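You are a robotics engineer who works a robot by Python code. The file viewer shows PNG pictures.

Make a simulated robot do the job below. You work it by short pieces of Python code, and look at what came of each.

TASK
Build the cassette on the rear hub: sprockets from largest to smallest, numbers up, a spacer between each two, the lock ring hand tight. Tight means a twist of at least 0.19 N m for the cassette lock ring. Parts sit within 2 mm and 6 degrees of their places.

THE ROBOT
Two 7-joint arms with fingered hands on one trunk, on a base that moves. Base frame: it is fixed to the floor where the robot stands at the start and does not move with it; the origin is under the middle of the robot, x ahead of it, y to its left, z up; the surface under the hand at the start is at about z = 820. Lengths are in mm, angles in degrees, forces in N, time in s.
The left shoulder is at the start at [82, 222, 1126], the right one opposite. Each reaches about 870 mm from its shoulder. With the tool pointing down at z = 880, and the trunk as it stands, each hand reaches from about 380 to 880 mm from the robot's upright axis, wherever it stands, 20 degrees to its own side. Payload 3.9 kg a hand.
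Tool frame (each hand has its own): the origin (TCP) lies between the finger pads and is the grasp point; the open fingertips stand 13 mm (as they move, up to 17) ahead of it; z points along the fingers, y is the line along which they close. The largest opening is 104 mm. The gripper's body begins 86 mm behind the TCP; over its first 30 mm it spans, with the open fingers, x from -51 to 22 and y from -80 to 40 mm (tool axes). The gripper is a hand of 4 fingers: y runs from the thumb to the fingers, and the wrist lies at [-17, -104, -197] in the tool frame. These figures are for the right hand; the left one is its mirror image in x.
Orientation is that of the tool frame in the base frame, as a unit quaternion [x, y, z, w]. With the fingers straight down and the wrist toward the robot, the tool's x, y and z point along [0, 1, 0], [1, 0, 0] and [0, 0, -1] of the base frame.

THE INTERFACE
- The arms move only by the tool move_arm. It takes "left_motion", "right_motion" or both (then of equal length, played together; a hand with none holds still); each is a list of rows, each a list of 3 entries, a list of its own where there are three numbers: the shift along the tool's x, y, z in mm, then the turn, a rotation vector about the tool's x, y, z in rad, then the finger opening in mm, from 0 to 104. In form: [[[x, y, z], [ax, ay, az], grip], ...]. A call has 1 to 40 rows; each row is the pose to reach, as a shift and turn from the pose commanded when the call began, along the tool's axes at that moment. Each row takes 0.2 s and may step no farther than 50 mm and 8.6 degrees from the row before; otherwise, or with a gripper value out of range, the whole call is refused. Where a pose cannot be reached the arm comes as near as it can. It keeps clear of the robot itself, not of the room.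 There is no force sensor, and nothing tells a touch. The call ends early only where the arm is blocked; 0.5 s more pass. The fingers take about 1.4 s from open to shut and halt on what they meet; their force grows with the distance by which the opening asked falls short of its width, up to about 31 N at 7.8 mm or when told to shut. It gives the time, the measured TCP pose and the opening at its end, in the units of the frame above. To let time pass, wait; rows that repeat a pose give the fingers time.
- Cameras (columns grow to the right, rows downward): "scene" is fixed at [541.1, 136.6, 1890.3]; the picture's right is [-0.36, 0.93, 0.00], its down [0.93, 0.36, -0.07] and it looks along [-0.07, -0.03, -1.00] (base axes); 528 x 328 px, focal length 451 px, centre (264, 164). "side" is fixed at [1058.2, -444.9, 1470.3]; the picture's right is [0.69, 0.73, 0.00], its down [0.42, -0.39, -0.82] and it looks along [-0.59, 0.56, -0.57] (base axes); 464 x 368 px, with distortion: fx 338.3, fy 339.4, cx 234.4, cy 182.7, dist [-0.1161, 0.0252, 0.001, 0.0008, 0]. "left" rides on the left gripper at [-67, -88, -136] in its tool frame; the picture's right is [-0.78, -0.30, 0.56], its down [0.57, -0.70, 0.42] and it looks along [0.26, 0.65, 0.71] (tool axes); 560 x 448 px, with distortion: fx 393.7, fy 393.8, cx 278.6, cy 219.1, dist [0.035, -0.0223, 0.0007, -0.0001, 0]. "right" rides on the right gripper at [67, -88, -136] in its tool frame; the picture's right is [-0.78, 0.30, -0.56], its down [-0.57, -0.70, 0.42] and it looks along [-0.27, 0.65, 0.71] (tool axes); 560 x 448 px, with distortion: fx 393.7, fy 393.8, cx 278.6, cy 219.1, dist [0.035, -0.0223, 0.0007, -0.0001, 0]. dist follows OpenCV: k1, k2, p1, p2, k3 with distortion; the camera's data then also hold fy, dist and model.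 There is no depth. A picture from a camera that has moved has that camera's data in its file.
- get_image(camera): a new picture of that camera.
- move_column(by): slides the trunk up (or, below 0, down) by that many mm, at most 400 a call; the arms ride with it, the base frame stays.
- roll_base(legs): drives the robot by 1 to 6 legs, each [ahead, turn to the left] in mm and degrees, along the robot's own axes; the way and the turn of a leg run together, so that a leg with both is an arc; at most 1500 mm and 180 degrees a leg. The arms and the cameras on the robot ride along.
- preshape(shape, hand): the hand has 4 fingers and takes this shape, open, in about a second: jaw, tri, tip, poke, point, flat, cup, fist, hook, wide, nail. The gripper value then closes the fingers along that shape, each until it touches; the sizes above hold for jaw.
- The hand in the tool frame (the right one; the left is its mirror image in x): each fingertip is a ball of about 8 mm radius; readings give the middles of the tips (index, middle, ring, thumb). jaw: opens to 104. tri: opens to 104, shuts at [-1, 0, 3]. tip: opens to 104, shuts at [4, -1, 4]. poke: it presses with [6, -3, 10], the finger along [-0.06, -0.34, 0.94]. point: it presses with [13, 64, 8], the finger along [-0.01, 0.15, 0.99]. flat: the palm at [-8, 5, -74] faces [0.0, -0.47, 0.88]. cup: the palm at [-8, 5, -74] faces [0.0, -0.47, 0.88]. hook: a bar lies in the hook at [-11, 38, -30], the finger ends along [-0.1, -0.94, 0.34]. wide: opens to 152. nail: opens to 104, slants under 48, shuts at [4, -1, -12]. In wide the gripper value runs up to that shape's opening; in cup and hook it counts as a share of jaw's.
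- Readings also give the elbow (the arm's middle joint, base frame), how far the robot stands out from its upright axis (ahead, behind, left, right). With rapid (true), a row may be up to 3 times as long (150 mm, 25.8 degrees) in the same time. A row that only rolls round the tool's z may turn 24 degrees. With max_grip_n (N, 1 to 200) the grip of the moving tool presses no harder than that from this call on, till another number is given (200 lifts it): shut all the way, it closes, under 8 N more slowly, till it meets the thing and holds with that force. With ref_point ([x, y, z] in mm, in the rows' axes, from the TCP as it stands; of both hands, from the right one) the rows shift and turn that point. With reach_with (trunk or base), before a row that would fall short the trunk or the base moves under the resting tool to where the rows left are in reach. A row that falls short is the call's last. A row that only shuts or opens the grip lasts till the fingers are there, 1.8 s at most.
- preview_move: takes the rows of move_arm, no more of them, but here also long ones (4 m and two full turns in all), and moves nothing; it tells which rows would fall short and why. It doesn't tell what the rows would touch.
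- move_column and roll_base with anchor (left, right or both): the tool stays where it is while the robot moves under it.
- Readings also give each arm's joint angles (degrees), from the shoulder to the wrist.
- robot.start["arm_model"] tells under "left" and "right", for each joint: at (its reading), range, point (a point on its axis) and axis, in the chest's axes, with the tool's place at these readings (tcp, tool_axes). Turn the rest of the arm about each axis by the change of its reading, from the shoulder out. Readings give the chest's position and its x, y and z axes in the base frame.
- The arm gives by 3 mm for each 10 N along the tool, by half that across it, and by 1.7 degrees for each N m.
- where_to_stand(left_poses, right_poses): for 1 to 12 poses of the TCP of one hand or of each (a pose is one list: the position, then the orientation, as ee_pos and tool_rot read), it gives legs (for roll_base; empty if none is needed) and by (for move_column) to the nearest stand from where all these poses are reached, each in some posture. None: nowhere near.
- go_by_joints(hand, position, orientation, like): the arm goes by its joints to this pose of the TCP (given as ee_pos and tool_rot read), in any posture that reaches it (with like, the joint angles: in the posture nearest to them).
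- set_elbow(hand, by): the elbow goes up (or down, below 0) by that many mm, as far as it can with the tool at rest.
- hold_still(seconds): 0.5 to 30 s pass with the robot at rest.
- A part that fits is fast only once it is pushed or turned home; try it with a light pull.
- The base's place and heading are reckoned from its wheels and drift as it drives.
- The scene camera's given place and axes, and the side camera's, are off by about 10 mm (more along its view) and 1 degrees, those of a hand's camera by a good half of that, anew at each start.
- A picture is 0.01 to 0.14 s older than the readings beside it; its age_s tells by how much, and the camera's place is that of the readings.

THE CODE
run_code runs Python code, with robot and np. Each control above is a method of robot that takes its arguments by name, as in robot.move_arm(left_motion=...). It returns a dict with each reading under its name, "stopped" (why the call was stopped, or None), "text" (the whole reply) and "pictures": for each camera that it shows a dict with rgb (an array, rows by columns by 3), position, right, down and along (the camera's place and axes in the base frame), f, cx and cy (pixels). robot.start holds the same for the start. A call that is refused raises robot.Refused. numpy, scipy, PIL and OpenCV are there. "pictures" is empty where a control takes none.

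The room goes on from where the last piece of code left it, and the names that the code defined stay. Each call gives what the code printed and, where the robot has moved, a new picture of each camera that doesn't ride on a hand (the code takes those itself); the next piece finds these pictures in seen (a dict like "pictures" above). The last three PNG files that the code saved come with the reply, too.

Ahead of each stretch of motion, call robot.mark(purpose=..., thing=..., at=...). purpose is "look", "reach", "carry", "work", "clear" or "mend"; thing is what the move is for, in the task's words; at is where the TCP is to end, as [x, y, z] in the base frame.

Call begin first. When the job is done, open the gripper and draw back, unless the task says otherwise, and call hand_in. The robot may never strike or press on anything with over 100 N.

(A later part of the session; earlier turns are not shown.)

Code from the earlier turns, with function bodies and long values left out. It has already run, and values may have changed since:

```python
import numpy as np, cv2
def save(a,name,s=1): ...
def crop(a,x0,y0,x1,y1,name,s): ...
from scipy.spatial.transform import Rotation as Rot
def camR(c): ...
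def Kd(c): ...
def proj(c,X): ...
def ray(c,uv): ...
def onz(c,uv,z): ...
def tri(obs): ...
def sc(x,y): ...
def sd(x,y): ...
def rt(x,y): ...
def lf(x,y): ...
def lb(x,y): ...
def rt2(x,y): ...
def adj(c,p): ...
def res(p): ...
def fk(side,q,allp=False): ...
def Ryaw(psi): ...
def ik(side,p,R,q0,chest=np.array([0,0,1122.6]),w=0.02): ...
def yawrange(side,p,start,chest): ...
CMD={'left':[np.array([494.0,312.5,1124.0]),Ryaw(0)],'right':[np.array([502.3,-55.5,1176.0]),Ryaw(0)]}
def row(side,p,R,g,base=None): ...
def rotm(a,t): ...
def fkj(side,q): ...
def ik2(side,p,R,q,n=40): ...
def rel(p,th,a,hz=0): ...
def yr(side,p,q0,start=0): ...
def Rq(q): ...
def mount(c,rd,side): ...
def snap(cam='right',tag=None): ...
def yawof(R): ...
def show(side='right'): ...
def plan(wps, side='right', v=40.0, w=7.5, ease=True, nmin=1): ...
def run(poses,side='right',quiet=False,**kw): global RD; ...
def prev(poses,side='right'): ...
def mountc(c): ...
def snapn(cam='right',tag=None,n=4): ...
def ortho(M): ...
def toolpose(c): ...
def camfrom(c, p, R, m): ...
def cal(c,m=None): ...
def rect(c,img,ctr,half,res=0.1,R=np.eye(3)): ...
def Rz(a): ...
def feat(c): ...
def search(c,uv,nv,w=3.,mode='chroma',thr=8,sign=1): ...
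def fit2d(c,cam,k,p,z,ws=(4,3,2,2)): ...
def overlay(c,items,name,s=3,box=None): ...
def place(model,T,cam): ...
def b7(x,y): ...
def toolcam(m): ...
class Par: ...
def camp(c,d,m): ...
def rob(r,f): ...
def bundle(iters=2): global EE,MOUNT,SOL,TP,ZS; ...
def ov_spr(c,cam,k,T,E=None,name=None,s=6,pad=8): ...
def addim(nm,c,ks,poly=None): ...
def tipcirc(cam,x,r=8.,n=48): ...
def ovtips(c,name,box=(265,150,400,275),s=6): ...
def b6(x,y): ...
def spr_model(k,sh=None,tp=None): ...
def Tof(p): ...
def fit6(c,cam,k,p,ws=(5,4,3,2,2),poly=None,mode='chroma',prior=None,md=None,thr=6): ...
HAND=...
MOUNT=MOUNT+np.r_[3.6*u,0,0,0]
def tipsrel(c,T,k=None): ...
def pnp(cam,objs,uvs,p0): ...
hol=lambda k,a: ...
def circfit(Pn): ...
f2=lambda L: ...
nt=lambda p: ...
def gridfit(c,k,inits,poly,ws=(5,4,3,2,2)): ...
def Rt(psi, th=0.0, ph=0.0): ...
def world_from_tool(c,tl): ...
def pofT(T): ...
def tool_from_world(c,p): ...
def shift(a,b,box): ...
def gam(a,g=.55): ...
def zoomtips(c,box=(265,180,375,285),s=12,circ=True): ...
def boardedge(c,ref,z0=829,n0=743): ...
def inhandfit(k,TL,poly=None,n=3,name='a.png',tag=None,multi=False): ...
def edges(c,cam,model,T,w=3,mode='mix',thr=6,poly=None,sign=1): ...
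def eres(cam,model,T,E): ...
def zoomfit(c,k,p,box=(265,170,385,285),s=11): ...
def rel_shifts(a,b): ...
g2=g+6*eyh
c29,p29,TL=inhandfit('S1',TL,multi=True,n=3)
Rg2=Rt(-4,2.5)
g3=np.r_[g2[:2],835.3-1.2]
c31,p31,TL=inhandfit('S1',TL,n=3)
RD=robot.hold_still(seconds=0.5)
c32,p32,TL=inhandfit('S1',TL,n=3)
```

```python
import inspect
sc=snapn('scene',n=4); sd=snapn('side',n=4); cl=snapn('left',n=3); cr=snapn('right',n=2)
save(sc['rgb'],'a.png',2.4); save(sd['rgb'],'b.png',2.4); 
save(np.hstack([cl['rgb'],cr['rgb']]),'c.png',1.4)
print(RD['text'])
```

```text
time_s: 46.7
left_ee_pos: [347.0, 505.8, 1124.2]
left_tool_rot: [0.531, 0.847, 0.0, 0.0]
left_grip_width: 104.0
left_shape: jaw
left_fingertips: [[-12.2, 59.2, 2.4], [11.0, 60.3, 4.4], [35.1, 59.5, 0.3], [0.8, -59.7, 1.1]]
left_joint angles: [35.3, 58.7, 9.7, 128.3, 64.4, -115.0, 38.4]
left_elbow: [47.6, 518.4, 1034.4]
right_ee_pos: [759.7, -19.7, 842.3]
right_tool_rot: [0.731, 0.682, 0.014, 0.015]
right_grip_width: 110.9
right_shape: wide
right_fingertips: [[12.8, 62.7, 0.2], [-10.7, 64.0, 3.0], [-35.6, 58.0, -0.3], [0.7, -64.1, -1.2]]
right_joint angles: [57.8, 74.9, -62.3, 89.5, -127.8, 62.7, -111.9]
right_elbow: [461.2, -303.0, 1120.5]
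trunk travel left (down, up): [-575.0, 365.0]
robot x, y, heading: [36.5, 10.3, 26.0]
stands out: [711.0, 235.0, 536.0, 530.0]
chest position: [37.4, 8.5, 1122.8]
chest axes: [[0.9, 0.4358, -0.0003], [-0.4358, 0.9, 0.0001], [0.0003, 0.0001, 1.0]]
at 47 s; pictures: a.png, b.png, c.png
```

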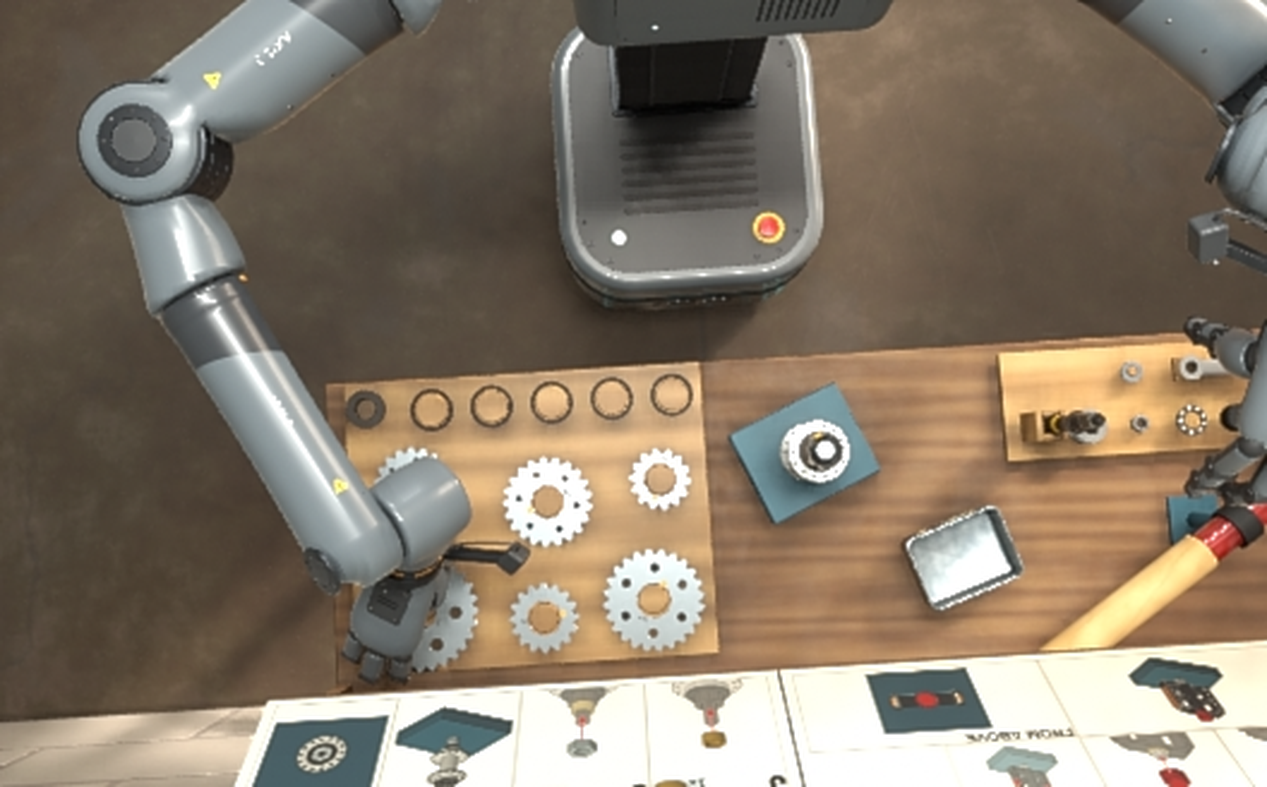

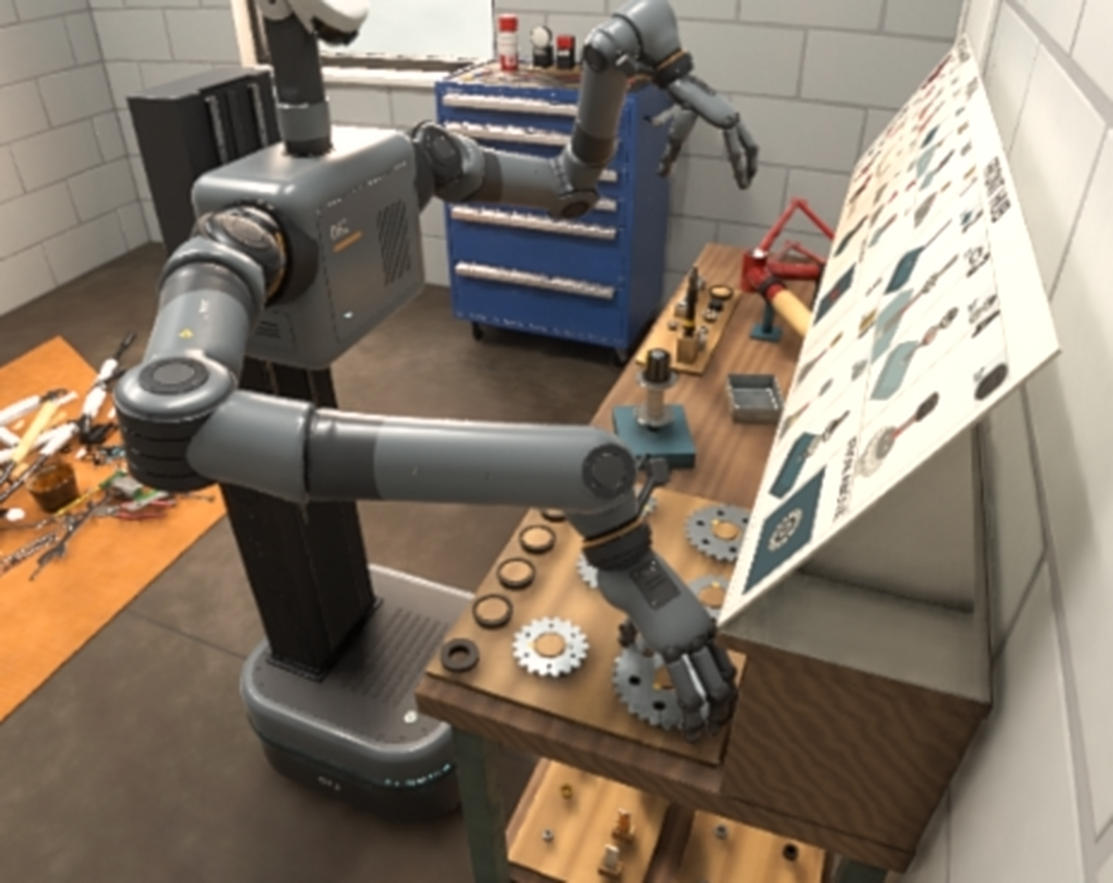

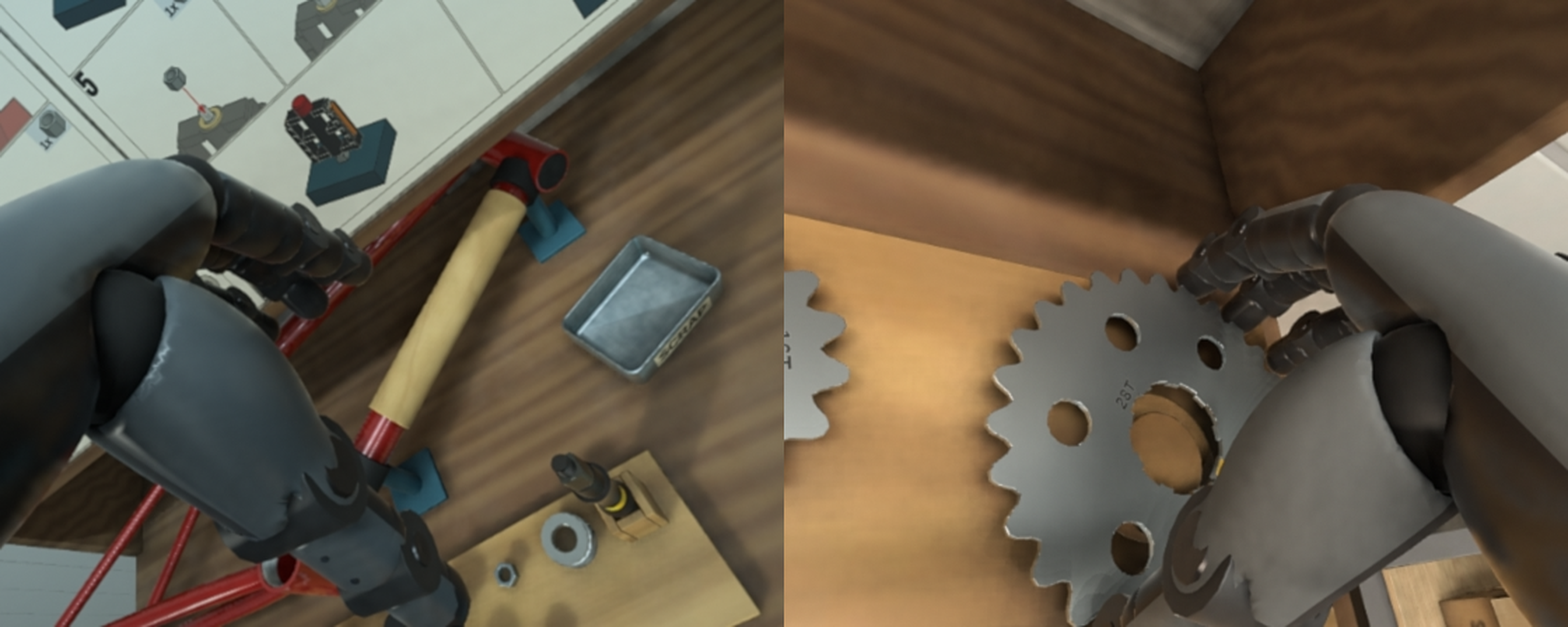

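```python
HUB=np.array([475,280,965.4])
def camat(p,R): return camfrom(cr,np.array(p,float),R,MOUNT)
def cyl(ctr,r,z,n=24):
    t=np.arange(n)*2*np.pi/n; return np.c_[ctr[0]+r*np.cos(t),ctr[1]+r*np.sin(t),np.full(n,z)]
items=[]
for (p,y),col in [(((500,170,1000),-4),(255,0,0)),(((470,180,990),-15),(0,255,0)),(((440,215,985),-30),(0,0,255)),(((475,280,985),-37.5),(255,255,0)),(((480,100,985),-4),(255,0,255))]:
    c=camat(p,Rt(y,1.85)); X=np.vstack([cyl(HUB,8,965),cyl(HUB,17,958),cyl(HUB,17,928),cyl(HUB,28,925)])
    items.append((proj(c,X),col)); print(p,y,proj(c,HUB).round(0),(c['position']-HUB).round(0))
overlay(cr,items,'a.png',2)
crop(sc['rgb'],310,160,370,220,'b.png',12); crop(sd['rgb'],245,135,305,200,'c.png',12)
```

```text
(500, 170, 1000) -4 [[-37. 265.]] [-57. -35. 169.]
(470, 180, 990) -15 [[ 18. 246.]] [-71. -10. 159.]
(440, 215, 985) -30 [[110. 240.]] [-76.  39. 154.]
(475, 280, 985) -37.5 [[254. 326.]] [-27. 108. 154.]
(480, 100, 985) -4 [[-215.   87.]] [ -77. -105.  154.]
at 47 s; pictures: a.png, b.png, c.png
```

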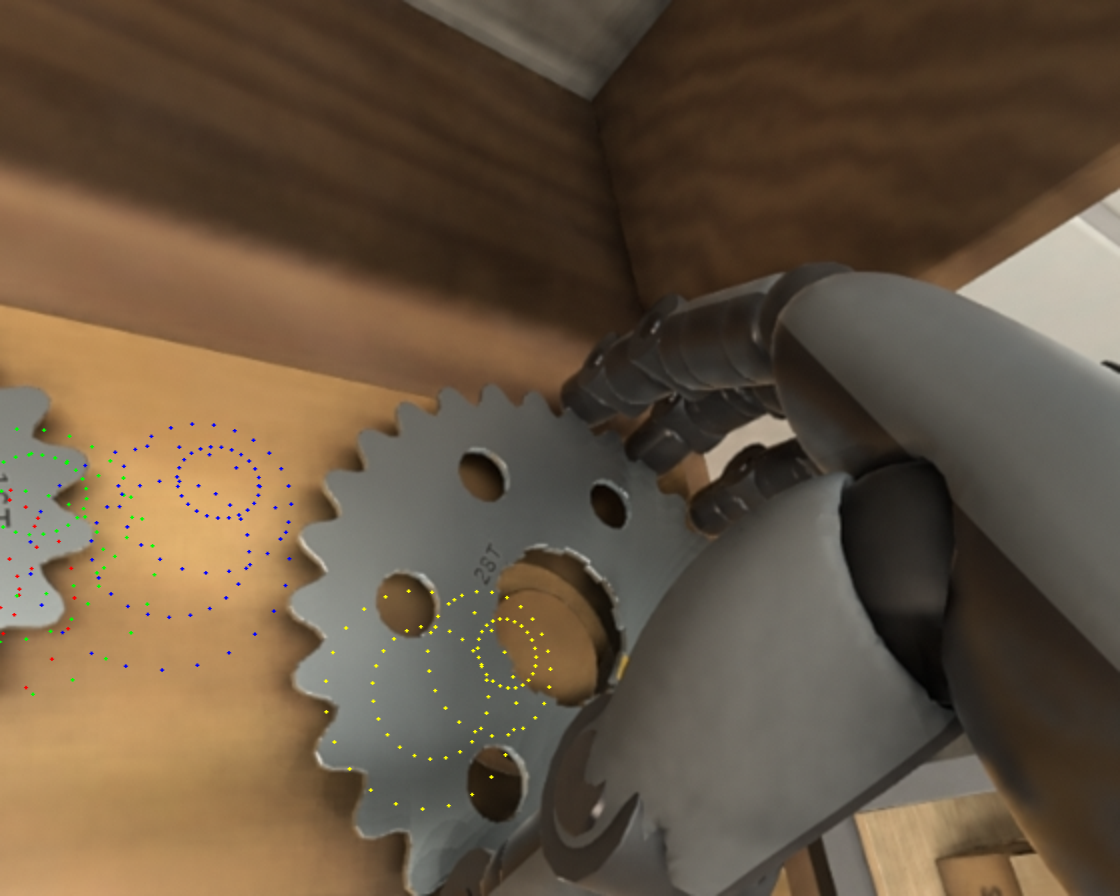

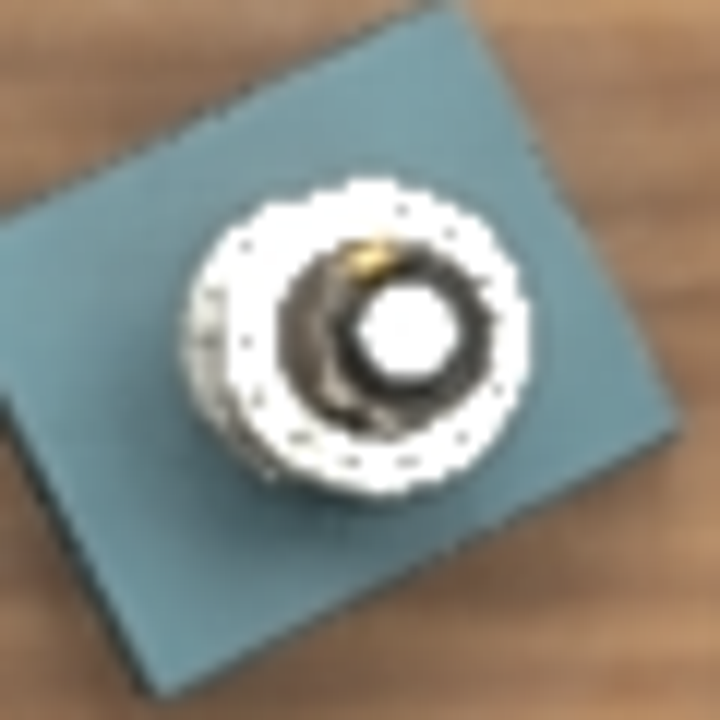

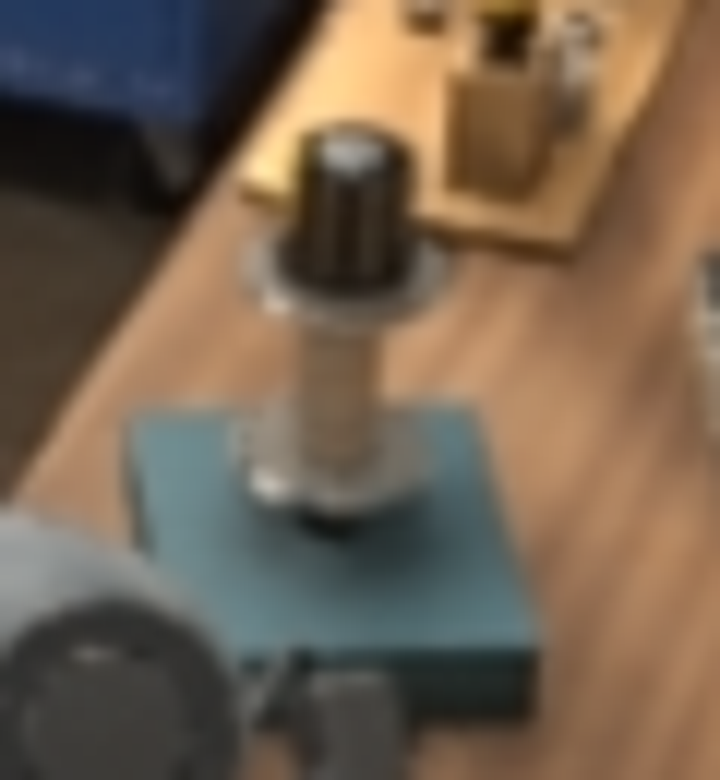

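```python
robot.mark(purpose="carry",thing="28T sprocket",at=[475,280,975])
P=plan([((758,-18,860),Rt(-4,2.3),101),((705,-10,892),Rt(-6,2.0),101),((570,75,962),Rt(-14,1.85),101),((455,205,990),Rt(-23,1.85),101)],v=28,w=5)
print(len(P)); print(prev(P))
for p,R,g in P[:6]: print(p.round(1))
```

```text
19
every row is in reach
right fingertips at the last pose, as now bent (base frame): [[517.0, 191.0, 992.0], [508.0, 169.0, 989.0], [493.0, 149.0, 992.0], [395.0, 229.0, 989.0]]
[759.3 -18.2 855.8]
[754.3 -17.5 865.8]
[742.3 -16.  874.7]
[723.6 -13.4 883.4]
[703.1  -9.5 893.1]
[682.7  -2.8 904.8]
at 47 s; pictures: scene, side
```

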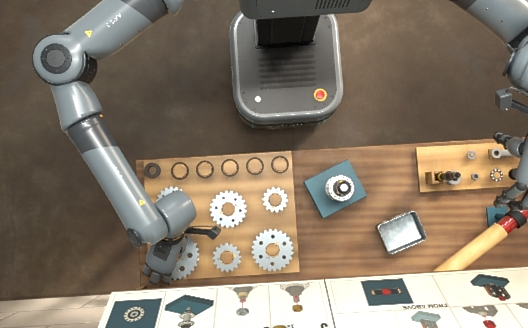

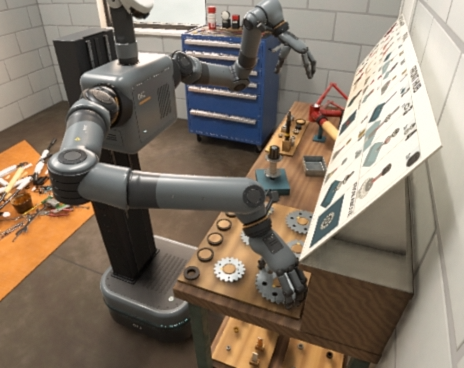

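```python
p0,R0=CMD['right']
P=[(p0+[-.4,0,3.5],R0,101),(p0+[-1,0,8],R0,101)]+P
run(P)
c33=snapn(tag='c33',n=4); save(c33['rgb'],'a.png',2)
```

```text
t 51.4 stop None pos [455.5, 203.7, 990.1] d [ 0.5 -1.3  0.1] yaw -22.8 drot [-0.24 -0.17  0.16] grip 110.8
   tips [[12.8, 62.7, 0.2], [-10.7, 64.0, 3.0], [-35.6, 58.0, -0.3], [0.6, -64.2, -0.1]] q [111.8, 39.4, -89.1, 102.1, -95.5, 103.0, -50.7] elbow [465.0, -76.4, 1274.4] chest [37.0, 8.9, 1122.9]
at 51 s; pictures: scene, side, a.png
```

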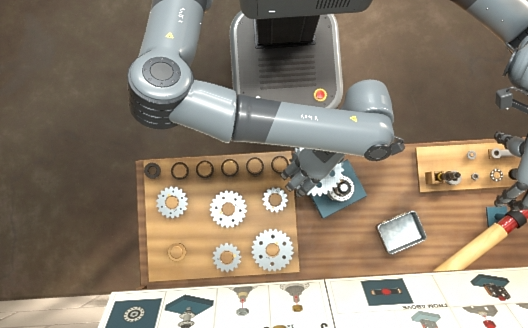

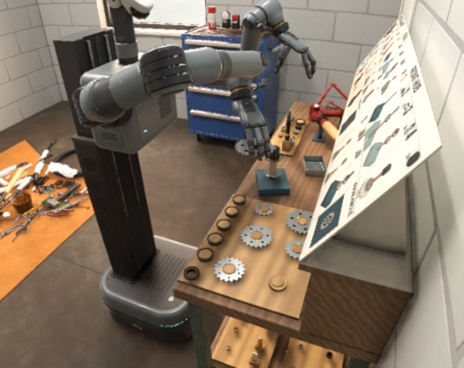

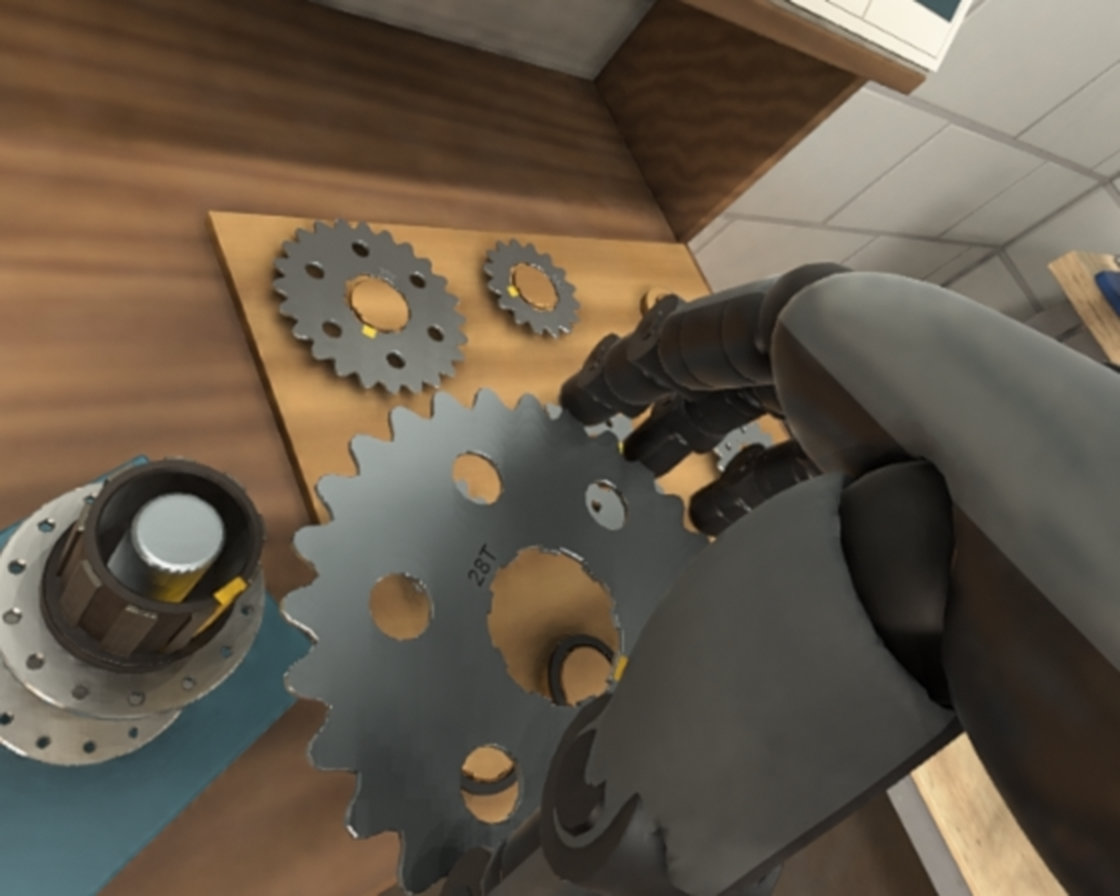

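```python
c33=snapn(tag='c33',n=10)
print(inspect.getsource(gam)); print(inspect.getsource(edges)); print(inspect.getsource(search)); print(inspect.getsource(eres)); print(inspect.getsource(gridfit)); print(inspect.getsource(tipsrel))
crop(gam(c33['rgb']),0,215,150,395,'a.png',7)
c,p33,TL33=inhandfit(1,TL,name='b.png',multi=True); print(TL,TL33)
```

```text
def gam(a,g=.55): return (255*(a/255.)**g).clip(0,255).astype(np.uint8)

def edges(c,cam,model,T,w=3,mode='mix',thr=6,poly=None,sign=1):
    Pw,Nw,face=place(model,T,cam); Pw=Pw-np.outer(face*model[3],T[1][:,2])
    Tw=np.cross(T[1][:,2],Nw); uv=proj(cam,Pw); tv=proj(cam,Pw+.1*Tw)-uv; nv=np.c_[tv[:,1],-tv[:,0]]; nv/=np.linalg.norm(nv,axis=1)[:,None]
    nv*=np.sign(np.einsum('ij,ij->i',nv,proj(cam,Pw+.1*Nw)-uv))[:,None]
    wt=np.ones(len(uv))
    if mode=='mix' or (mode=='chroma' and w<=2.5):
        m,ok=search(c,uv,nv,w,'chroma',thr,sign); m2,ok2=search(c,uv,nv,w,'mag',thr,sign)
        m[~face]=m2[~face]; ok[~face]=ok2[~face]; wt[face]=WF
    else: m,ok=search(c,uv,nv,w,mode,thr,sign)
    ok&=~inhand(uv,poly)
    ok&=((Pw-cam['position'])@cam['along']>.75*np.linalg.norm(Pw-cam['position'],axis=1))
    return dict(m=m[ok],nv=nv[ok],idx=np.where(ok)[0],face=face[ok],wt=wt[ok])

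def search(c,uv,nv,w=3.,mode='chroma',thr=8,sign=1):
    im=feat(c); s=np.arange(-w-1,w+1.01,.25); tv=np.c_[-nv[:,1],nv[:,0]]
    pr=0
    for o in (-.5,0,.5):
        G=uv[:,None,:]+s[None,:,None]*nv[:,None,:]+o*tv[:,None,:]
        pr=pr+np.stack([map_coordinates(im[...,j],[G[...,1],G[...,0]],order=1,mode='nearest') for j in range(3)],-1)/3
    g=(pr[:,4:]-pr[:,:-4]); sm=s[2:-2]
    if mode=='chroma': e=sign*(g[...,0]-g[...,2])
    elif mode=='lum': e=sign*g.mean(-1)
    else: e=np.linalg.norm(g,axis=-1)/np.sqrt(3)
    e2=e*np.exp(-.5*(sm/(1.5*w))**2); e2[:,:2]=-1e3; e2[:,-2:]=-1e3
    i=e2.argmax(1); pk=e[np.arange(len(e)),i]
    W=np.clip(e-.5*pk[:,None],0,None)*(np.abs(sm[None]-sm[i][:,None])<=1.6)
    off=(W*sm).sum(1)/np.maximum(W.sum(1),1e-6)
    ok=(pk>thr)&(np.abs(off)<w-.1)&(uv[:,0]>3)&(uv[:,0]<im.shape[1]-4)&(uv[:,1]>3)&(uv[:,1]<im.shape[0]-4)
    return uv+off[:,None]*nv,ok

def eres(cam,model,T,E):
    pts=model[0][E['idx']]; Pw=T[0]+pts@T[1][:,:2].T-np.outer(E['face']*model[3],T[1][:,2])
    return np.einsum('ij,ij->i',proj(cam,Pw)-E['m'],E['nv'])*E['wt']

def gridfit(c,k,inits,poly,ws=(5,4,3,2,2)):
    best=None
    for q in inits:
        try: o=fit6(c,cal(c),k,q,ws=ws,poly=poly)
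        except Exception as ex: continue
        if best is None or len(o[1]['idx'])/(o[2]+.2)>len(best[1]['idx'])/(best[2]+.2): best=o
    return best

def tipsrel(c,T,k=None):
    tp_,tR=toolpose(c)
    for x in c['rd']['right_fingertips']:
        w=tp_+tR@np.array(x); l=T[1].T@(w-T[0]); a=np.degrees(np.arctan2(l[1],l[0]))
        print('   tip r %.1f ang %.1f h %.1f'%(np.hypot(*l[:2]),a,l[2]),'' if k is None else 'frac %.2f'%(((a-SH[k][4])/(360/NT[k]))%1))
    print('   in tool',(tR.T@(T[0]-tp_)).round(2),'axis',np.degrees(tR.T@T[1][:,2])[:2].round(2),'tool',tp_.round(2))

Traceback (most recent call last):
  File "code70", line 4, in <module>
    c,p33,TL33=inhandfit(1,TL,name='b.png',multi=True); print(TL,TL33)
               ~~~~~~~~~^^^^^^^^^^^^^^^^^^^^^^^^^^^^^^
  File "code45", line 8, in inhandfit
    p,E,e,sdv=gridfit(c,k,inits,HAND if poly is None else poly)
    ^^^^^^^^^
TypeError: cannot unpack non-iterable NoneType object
at 51 s; pictures: a.png
```

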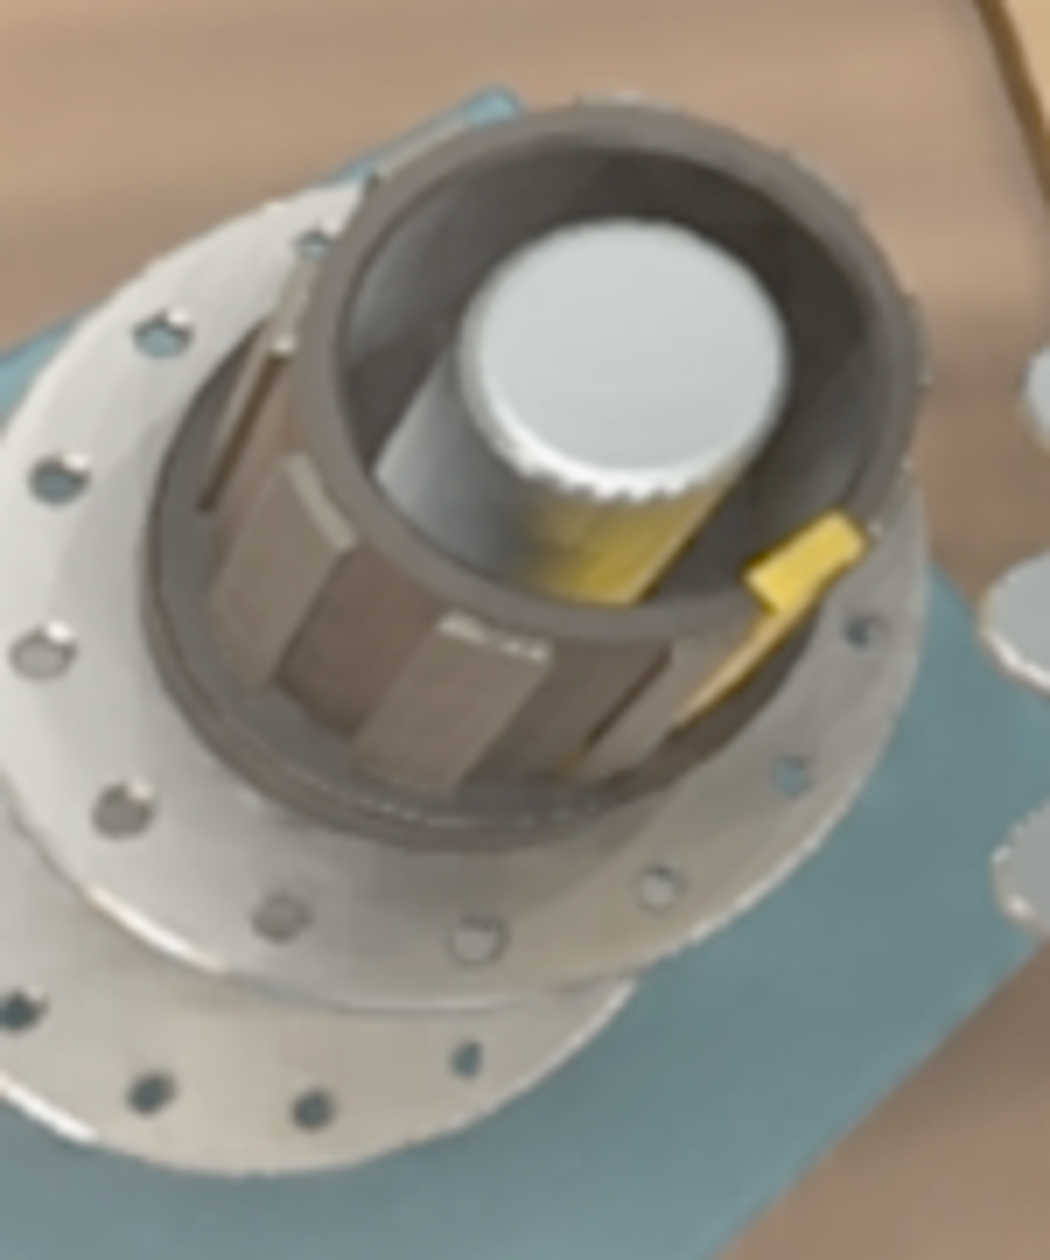

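```python
def mfit(c,k,TL,poly=None,mode='mag',ws=(4,3,2,2),name=None,prior=None,kinds=None):
    q=world_from_tool(c,TL); p,E,e,sdv=fit6(c,cal(c),k,q,ws=ws,poly=HAND if poly is None else poly,mode=mode,prior=prior)
    print(k,p.round(2),len(E['idx']),round(e,2),sdv.round(2)); tipsrel(c,Tof(p))
    if name: ov_spr(c,cal(c),k,Tof(p),E,name,4,30)
    return p,tool_from_world(c,p)
p33,TL33=mfit(c33,'S1',TL,name='b.png')
cm=cal(c33)
Z=lambda L: np.array(L,float)/7+[0-.5+1/14,215-.5+1/14]
pts={'axle':(Z([(470,330),(520,255),(627,218),(740,260),(790,360)]),965.4),
 'rim_o':(Z([(297,360),(330,240),(420,150),(600,100),(800,168),(912,350),(620,637),(440,592),(340,500)]),962),
 'rim_i':(Z([(337,360),(380,245),(480,170),(600,145),(780,205),(875,380),(620,603),(440,545),(370,470)]),962),
 'flange':(Z([(100,300),(250,215),(925,570),(890,720),(770,890),(600,985),(400,1005),(200,960),(60,860)]),925),
 'sh':(Z([(150,560),(180,420),(175,650),(260,760),(400,815),(600,795)]),930)}
for k,(uv,z) in pts.items():
    for dz in (0,-3):
        X=onz(cm,uv,z+dz); ce,r=circfit(X); print(k,z+dz,ce.round(2),round(r,2),(np.linalg.norm(X[:,:2]-ce,axis=1)-r).round(2))
print(cm['position'])
```

```text
S1 [ 456.36  203.78  989.71   -0.87   -0.44 -117.08] 97 0.29 [0.07 0.07 0.15 0.13 0.12 0.05]
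   tip r 63.0 ang 105.7 h 1.5 
   tip r 64.1 ang 84.4 h -1.5 
   tip r 67.4 ang 62.1 h 1.4 
   tip r 65.1 ang -85.9 h -1.5 
   in tool [0.35 0.93 0.02] axis [0.53 1.43] tool [455.36 203.82 989.69]
axle 965.4 [471.59 276.99] 8.35 [ 0.05 -0.09  0.06 -0.   -0.01]
axle 962.4 [472.93 276.51] 8.51 [ 0.05 -0.09  0.06 -0.   -0.01]
rim_o 962 [472.75 276.93] 16.34 [-0.12 -0.05  0.02  0.18 -0.06 -0.1   0.1   0.06 -0.04]
rim_o 959 [474.08 276.46] 16.64 [-0.13 -0.05  0.02  0.19 -0.06 -0.1   0.1   0.06 -0.04]
rim_i 962 [472.27 277.01] 14.02 [ 0.15  0.08 -0.05 -0.03 -0.08  0.09  0.04 -0.13 -0.08]
rim_i 959 [473.59 276.54] 14.28 [ 0.15  0.08 -0.05 -0.03 -0.08  0.1   0.04 -0.14 -0.08]
flange 925 [473.   276.59] 28.55 [ 0.24 -0.1  -0.03 -0.29  0.28  0.35 -0.21 -0.12 -0.11]
flange 922 [474.09 276.2 ] 28.99 [ 0.25 -0.1  -0.03 -0.3   0.28  0.35 -0.22 -0.12 -0.12]
sh 930 [473.75 277.16] 19.13 [-0.09  0.1  -0.18  0.18  0.04 -0.06]
sh 927 [474.88 276.78] 19.43 [-0.09  0.11 -0.18  0.18  0.04 -0.06]
[ 401.12113106  302.19999587 1123.62522151]
at 51 s; pictures: b.png
```

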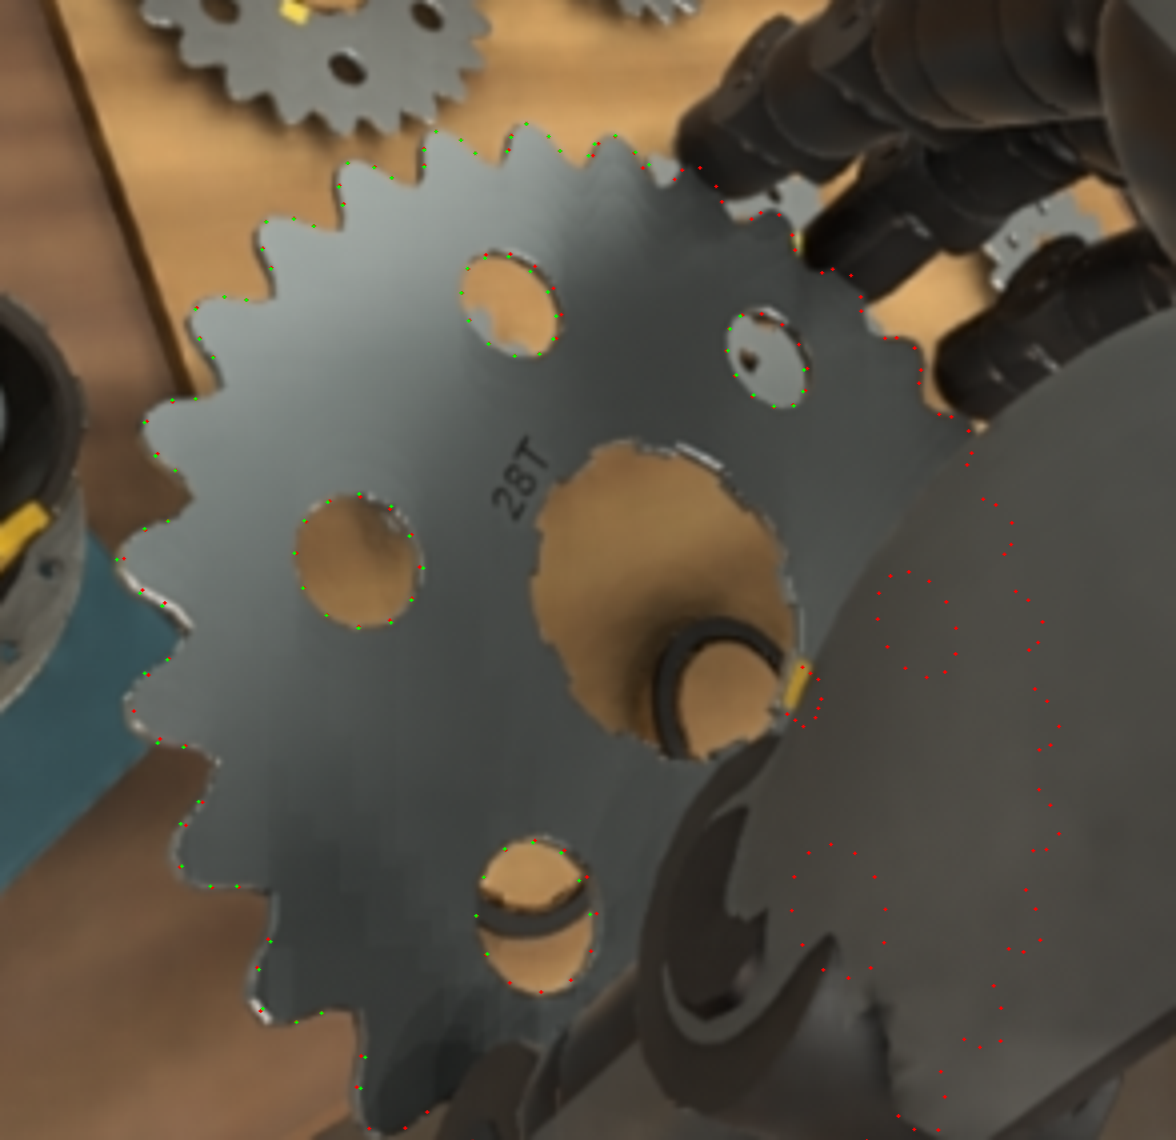

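```python
H0=np.array([472.5,276.95,962.2])
def polar(c,cam,ctr,z,r0=10,r1=32,res=.05,da=.2,a0=-180,a1=180,g=.55):
    A,Rr=np.meshgrid(np.radians(np.arange(a0,a1,da)),np.arange(r1,r0,-res))
    X=np.c_[ctr[0]+(Rr*np.cos(A)).ravel(),ctr[1]+(Rr*np.sin(A)).ravel(),np.full(A.size,z)]
    uv=proj(cam,X).astype(np.float32).reshape(*A.shape,2)
    im=gam(np.clip(cv2.remap(feat(c),uv[...,0],uv[...,1],cv2.INTER_CUBIC),0,255),g)
    for a in range(int(a0),int(a1),10):
        x=int((a-a0)/da); cv2.line(im,(x,0),(x,10),(255,0,0),1); 
        if a%20==0: cv2.putText(im,str(a),(x+2,22),0,.45,(255,0,0),1)
    for r in range(int(r0)+1,int(r1)):
        y=int((r1-r)/res); cv2.line(im,(0,y),(8,y),(255,0,0),1); cv2.putText(im,str(r),(10,y+4),0,.4,(255,0,0),1)
    return im
def azr(X,ctr): 
    d=X[:,:2]-ctr[:2]; return np.c_[np.degrees(np.arctan2(d[:,1],d[:,0])),np.linalg.norm(d,axis=1)].round(2)
for z in (962.2,963,964): print(z,azr(onz(cm,Z([(745,575),(835,512),(868,540),(778,615)]),z),H0).tolist())
for z in (962,961,960,959): print(z,azr(onz(cm,Z([(288,460),(340,550),(442,626),(546,660),(670,655),(275,348)]),z),H0).tolist())
save(np.vstack([polar(c33,cm,H0,962.2,10,22,.04,.25),polar(c33,cm,H0,960.5,12,22,.04,.25),polar(c33,cm,H0,926.5,18,31,.04,.25)]),'a.png')
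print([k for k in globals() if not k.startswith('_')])
```

```text
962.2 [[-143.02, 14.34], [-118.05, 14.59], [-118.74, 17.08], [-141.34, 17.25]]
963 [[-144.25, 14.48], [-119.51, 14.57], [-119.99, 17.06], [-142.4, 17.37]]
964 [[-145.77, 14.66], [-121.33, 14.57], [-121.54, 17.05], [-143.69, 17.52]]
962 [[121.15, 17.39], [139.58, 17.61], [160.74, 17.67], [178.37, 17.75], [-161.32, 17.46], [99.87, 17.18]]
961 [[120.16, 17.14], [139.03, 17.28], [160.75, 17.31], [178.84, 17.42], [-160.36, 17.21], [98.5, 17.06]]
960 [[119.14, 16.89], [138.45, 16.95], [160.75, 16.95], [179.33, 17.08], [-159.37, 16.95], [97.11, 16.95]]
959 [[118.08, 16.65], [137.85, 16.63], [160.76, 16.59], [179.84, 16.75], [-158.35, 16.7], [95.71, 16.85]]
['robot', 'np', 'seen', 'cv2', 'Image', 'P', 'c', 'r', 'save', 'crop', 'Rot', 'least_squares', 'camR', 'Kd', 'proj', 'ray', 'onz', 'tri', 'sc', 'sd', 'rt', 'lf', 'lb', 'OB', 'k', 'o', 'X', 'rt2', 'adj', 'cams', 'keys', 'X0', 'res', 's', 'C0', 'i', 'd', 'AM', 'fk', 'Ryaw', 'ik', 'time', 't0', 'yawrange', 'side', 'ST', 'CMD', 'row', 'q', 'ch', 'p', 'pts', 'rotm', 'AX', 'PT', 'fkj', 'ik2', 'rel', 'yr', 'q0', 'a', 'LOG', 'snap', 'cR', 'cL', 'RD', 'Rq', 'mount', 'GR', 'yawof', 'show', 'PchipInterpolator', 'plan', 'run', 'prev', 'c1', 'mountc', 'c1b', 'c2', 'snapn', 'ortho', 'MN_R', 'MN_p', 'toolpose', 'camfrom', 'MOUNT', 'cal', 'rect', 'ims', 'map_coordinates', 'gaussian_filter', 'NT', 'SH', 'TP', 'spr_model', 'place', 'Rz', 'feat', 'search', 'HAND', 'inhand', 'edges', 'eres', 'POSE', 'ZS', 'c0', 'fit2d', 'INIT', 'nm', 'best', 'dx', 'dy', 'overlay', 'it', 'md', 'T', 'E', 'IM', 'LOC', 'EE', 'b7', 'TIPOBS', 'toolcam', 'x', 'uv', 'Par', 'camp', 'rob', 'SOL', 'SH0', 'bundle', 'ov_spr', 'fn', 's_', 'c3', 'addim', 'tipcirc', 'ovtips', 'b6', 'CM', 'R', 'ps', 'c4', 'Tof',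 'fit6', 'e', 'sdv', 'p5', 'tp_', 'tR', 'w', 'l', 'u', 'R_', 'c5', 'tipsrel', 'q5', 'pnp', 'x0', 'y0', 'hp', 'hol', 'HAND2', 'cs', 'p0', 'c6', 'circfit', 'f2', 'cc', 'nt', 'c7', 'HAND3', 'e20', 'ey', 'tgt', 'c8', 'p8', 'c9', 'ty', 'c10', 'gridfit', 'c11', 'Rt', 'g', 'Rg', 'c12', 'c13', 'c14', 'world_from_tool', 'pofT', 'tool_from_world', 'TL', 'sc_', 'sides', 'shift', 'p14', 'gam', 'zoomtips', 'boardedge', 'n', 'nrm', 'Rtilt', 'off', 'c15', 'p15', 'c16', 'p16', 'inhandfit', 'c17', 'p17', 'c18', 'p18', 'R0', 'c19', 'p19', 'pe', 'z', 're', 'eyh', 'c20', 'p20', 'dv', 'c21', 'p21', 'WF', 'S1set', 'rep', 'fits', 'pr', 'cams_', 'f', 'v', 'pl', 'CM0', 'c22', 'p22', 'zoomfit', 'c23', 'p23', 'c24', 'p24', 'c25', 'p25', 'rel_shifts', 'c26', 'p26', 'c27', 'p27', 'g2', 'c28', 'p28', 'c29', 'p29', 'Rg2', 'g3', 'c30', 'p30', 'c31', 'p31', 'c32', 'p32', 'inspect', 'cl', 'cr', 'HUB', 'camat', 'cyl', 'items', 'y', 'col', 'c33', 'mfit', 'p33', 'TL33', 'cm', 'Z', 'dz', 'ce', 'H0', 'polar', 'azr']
at 51 s; pictures: a.png
```

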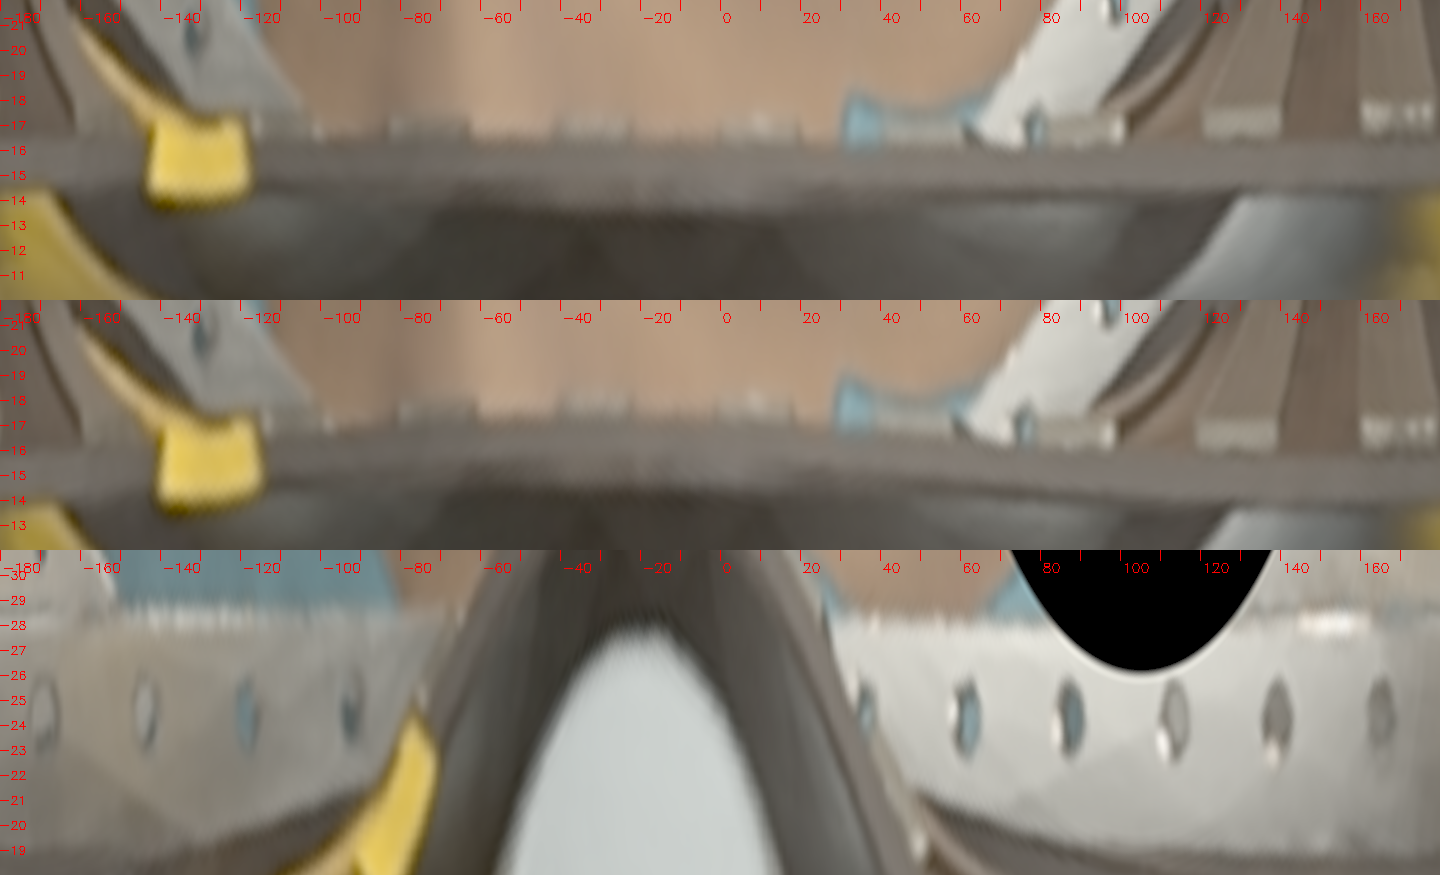

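```python
def polarT(c,cam,T,r0=10,r1=32,res=.05,da=.25,dz=0,g=.55,a0=-180,a1=180):
    A,Rr=np.meshgrid(np.radians(np.arange(a0,a1,da)),np.arange(r1,r0,-res))
    X=T[0]+np.c_[(Rr*np.cos(A)).ravel(),(Rr*np.sin(A)).ravel(),np.full(A.size,dz)]@T[1].T
    uv=proj(cam,X).astype(np.float32).reshape(*A.shape,2)
    im=gam(np.clip(cv2.remap(feat(c),uv[...,0],uv[...,1],cv2.INTER_CUBIC),0,255),g)
    for a in range(int(a0),int(a1),10):
        x=int((a-a0)/da); cv2.line(im,(x,0),(x,10 if a%20 else 24),(255,0,0),1); 
        if a%20==0: cv2.putText(im,str(a),(x+2,22),0,.45,(255,0,0),1)
    for r in range(int(r0)+1,int(r1)):
        y=int((r1-r)/res); cv2.line(im,(0,y),(8,y),(255,0,0),1); cv2.putText(im,str(r),(10,y+4),0,.4,(255,0,0),1)
    return im
p33c,TL33c=mfit(c33,'S1',TL33,mode='chroma',ws=(2,2,2))
save(np.vstack([polarT(c33,cm,Tof(p33c),13,22,.035),polarT(c32,cal(c32),Tof(p32),13,22,.035),polarT(c33,cm,Tof(p33c),13,22,.035,dz=-2)]),'a.png')
```

```text
S1 [ 456.13  204.1   990.33   -1.45   -0.17 -117.25] 93 0.16 [0.08 0.08 0.17 0.14 0.13 0.06]
   tip r 63.3 ang 105.7 h 1.0 
   tip r 64.4 ang 84.5 h -2.2 
   tip r 67.8 ang 62.3 h 0.4 
   tip r 64.8 ang -85.6 h -2.2 
   in tool [ 0.55  0.62 -0.61] axis [1.17 1.46] tool [455.36 203.82 989.69]
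at 51 s; pictures: a.png
```

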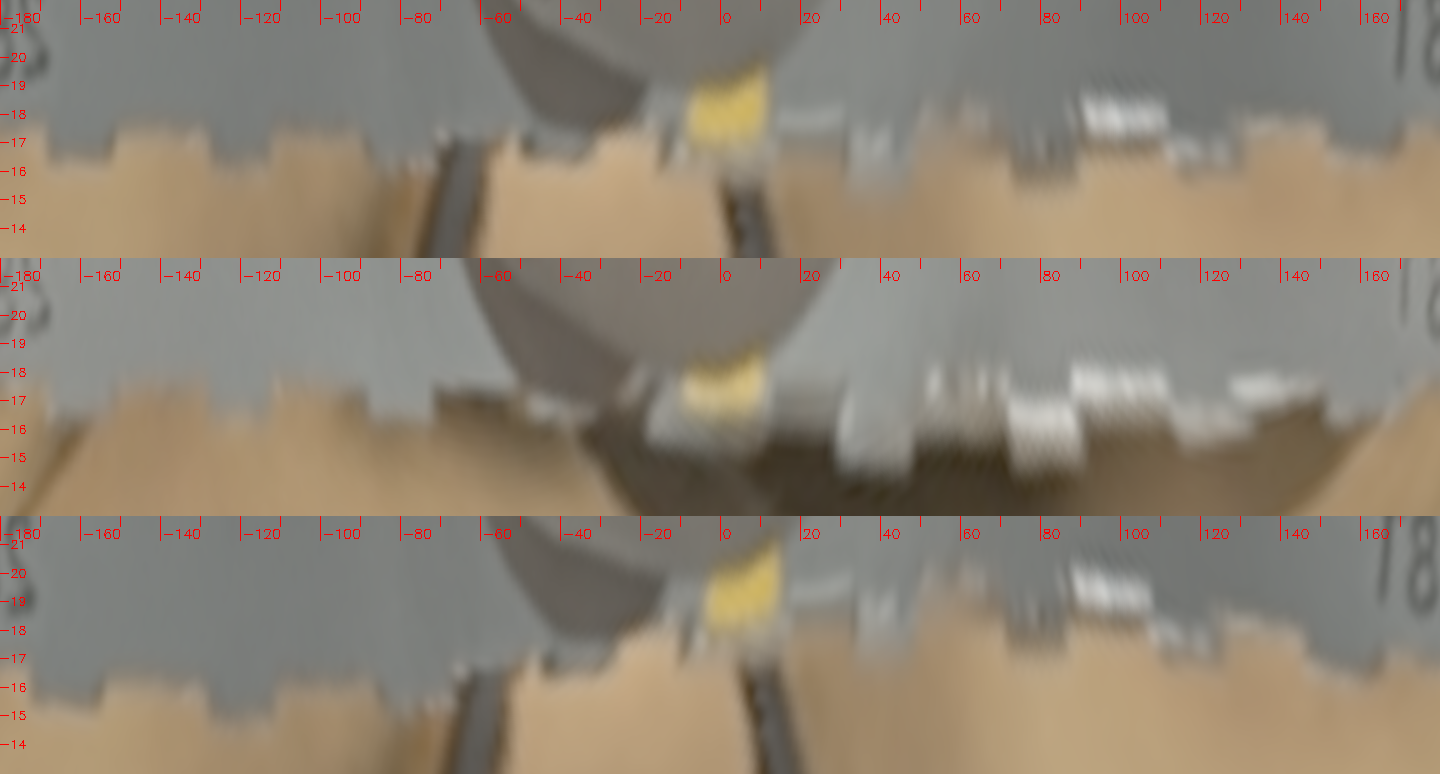

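```python
KEY=-130.9
def tool_for(p,TL):
    o,R=Tof(p); Rt_=R@TL[1].T; return o-Rt_@TL[0],Rt_
def avgTL(*L): return (np.mean([l[0] for l in L],0),Rot.from_matrix([l[1] for l in L]).mean().as_matrix())
TL=avgTL(TL33,TL33c)
ph,Rh=tool_for([H0[0],H0[1],972.5,0,0,KEY],TL); print(ph,yawof(Rh))
ph=ph+[-.3,1.0,.3]
P=plan([((ph[0]-3,ph[1]-14,983),Rot.from_rotvec([0,0,np.radians(1.5)]).as_matrix()@Rh,101),(ph,Rh,101)],v=20,w=4)
print(len(P),[p.round(1).tolist() for p,_,_ in P])
run(P)
c34=snapn(tag='c34',n=8); crop(gam(c34['rgb'],.7),130,180,380,448,'a.png',4.5)
p34,TL34=mfit(c34,'S1',TL,name='b.png')
```

```text
[471.61955713 277.05000568 972.17824256] -36.49927764935392
5 [[457.6, 216.2, 989.8], [461.7, 234.3, 988.4], [466.3, 255.0, 985.1], [469.6, 270.1, 979.8], [471.3, 278.1, 972.5]]
t 52.8 stop None pos [469.9, 277.3, 972.7] d [-1.4 -0.8  0.2] yaw -36.5 drot [-0.02 -0.23 -0.02] grip 110.1
   tips [[11.1, 59.8, 1.9], [-10.5, 60.7, 4.0], [-35.6, 58.0, -0.3], [-0.2, -58.4, 0.8]] q [115.6, 22.4, -96.9, 77.0, -87.1, 101.6, -46.7] elbow [430.4, 4.4, 1264.0] chest [37.9, 9.4, 1119.9]
S1 [ 471.41  273.74  969.22   -3.28   -0.54 -131.3 ] 31 0.5 [0.12 0.19 0.32 0.28 0.27 0.12]
   tip r 58.0 ang 106.8 h 1.9 
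   tip r 58.4 ang 85.6 h -1.4 
   tip r 65.0 ang 62.5 h 1.4 
   tip r 61.4 ang -85.7 h 4.0 
   in tool [-1.01  3.1   3.92] axis [ 3.37 -0.8 ] tool [469.39 276.39 973.07]
at 53 s; pictures: scene, side, a.png, b.png
```

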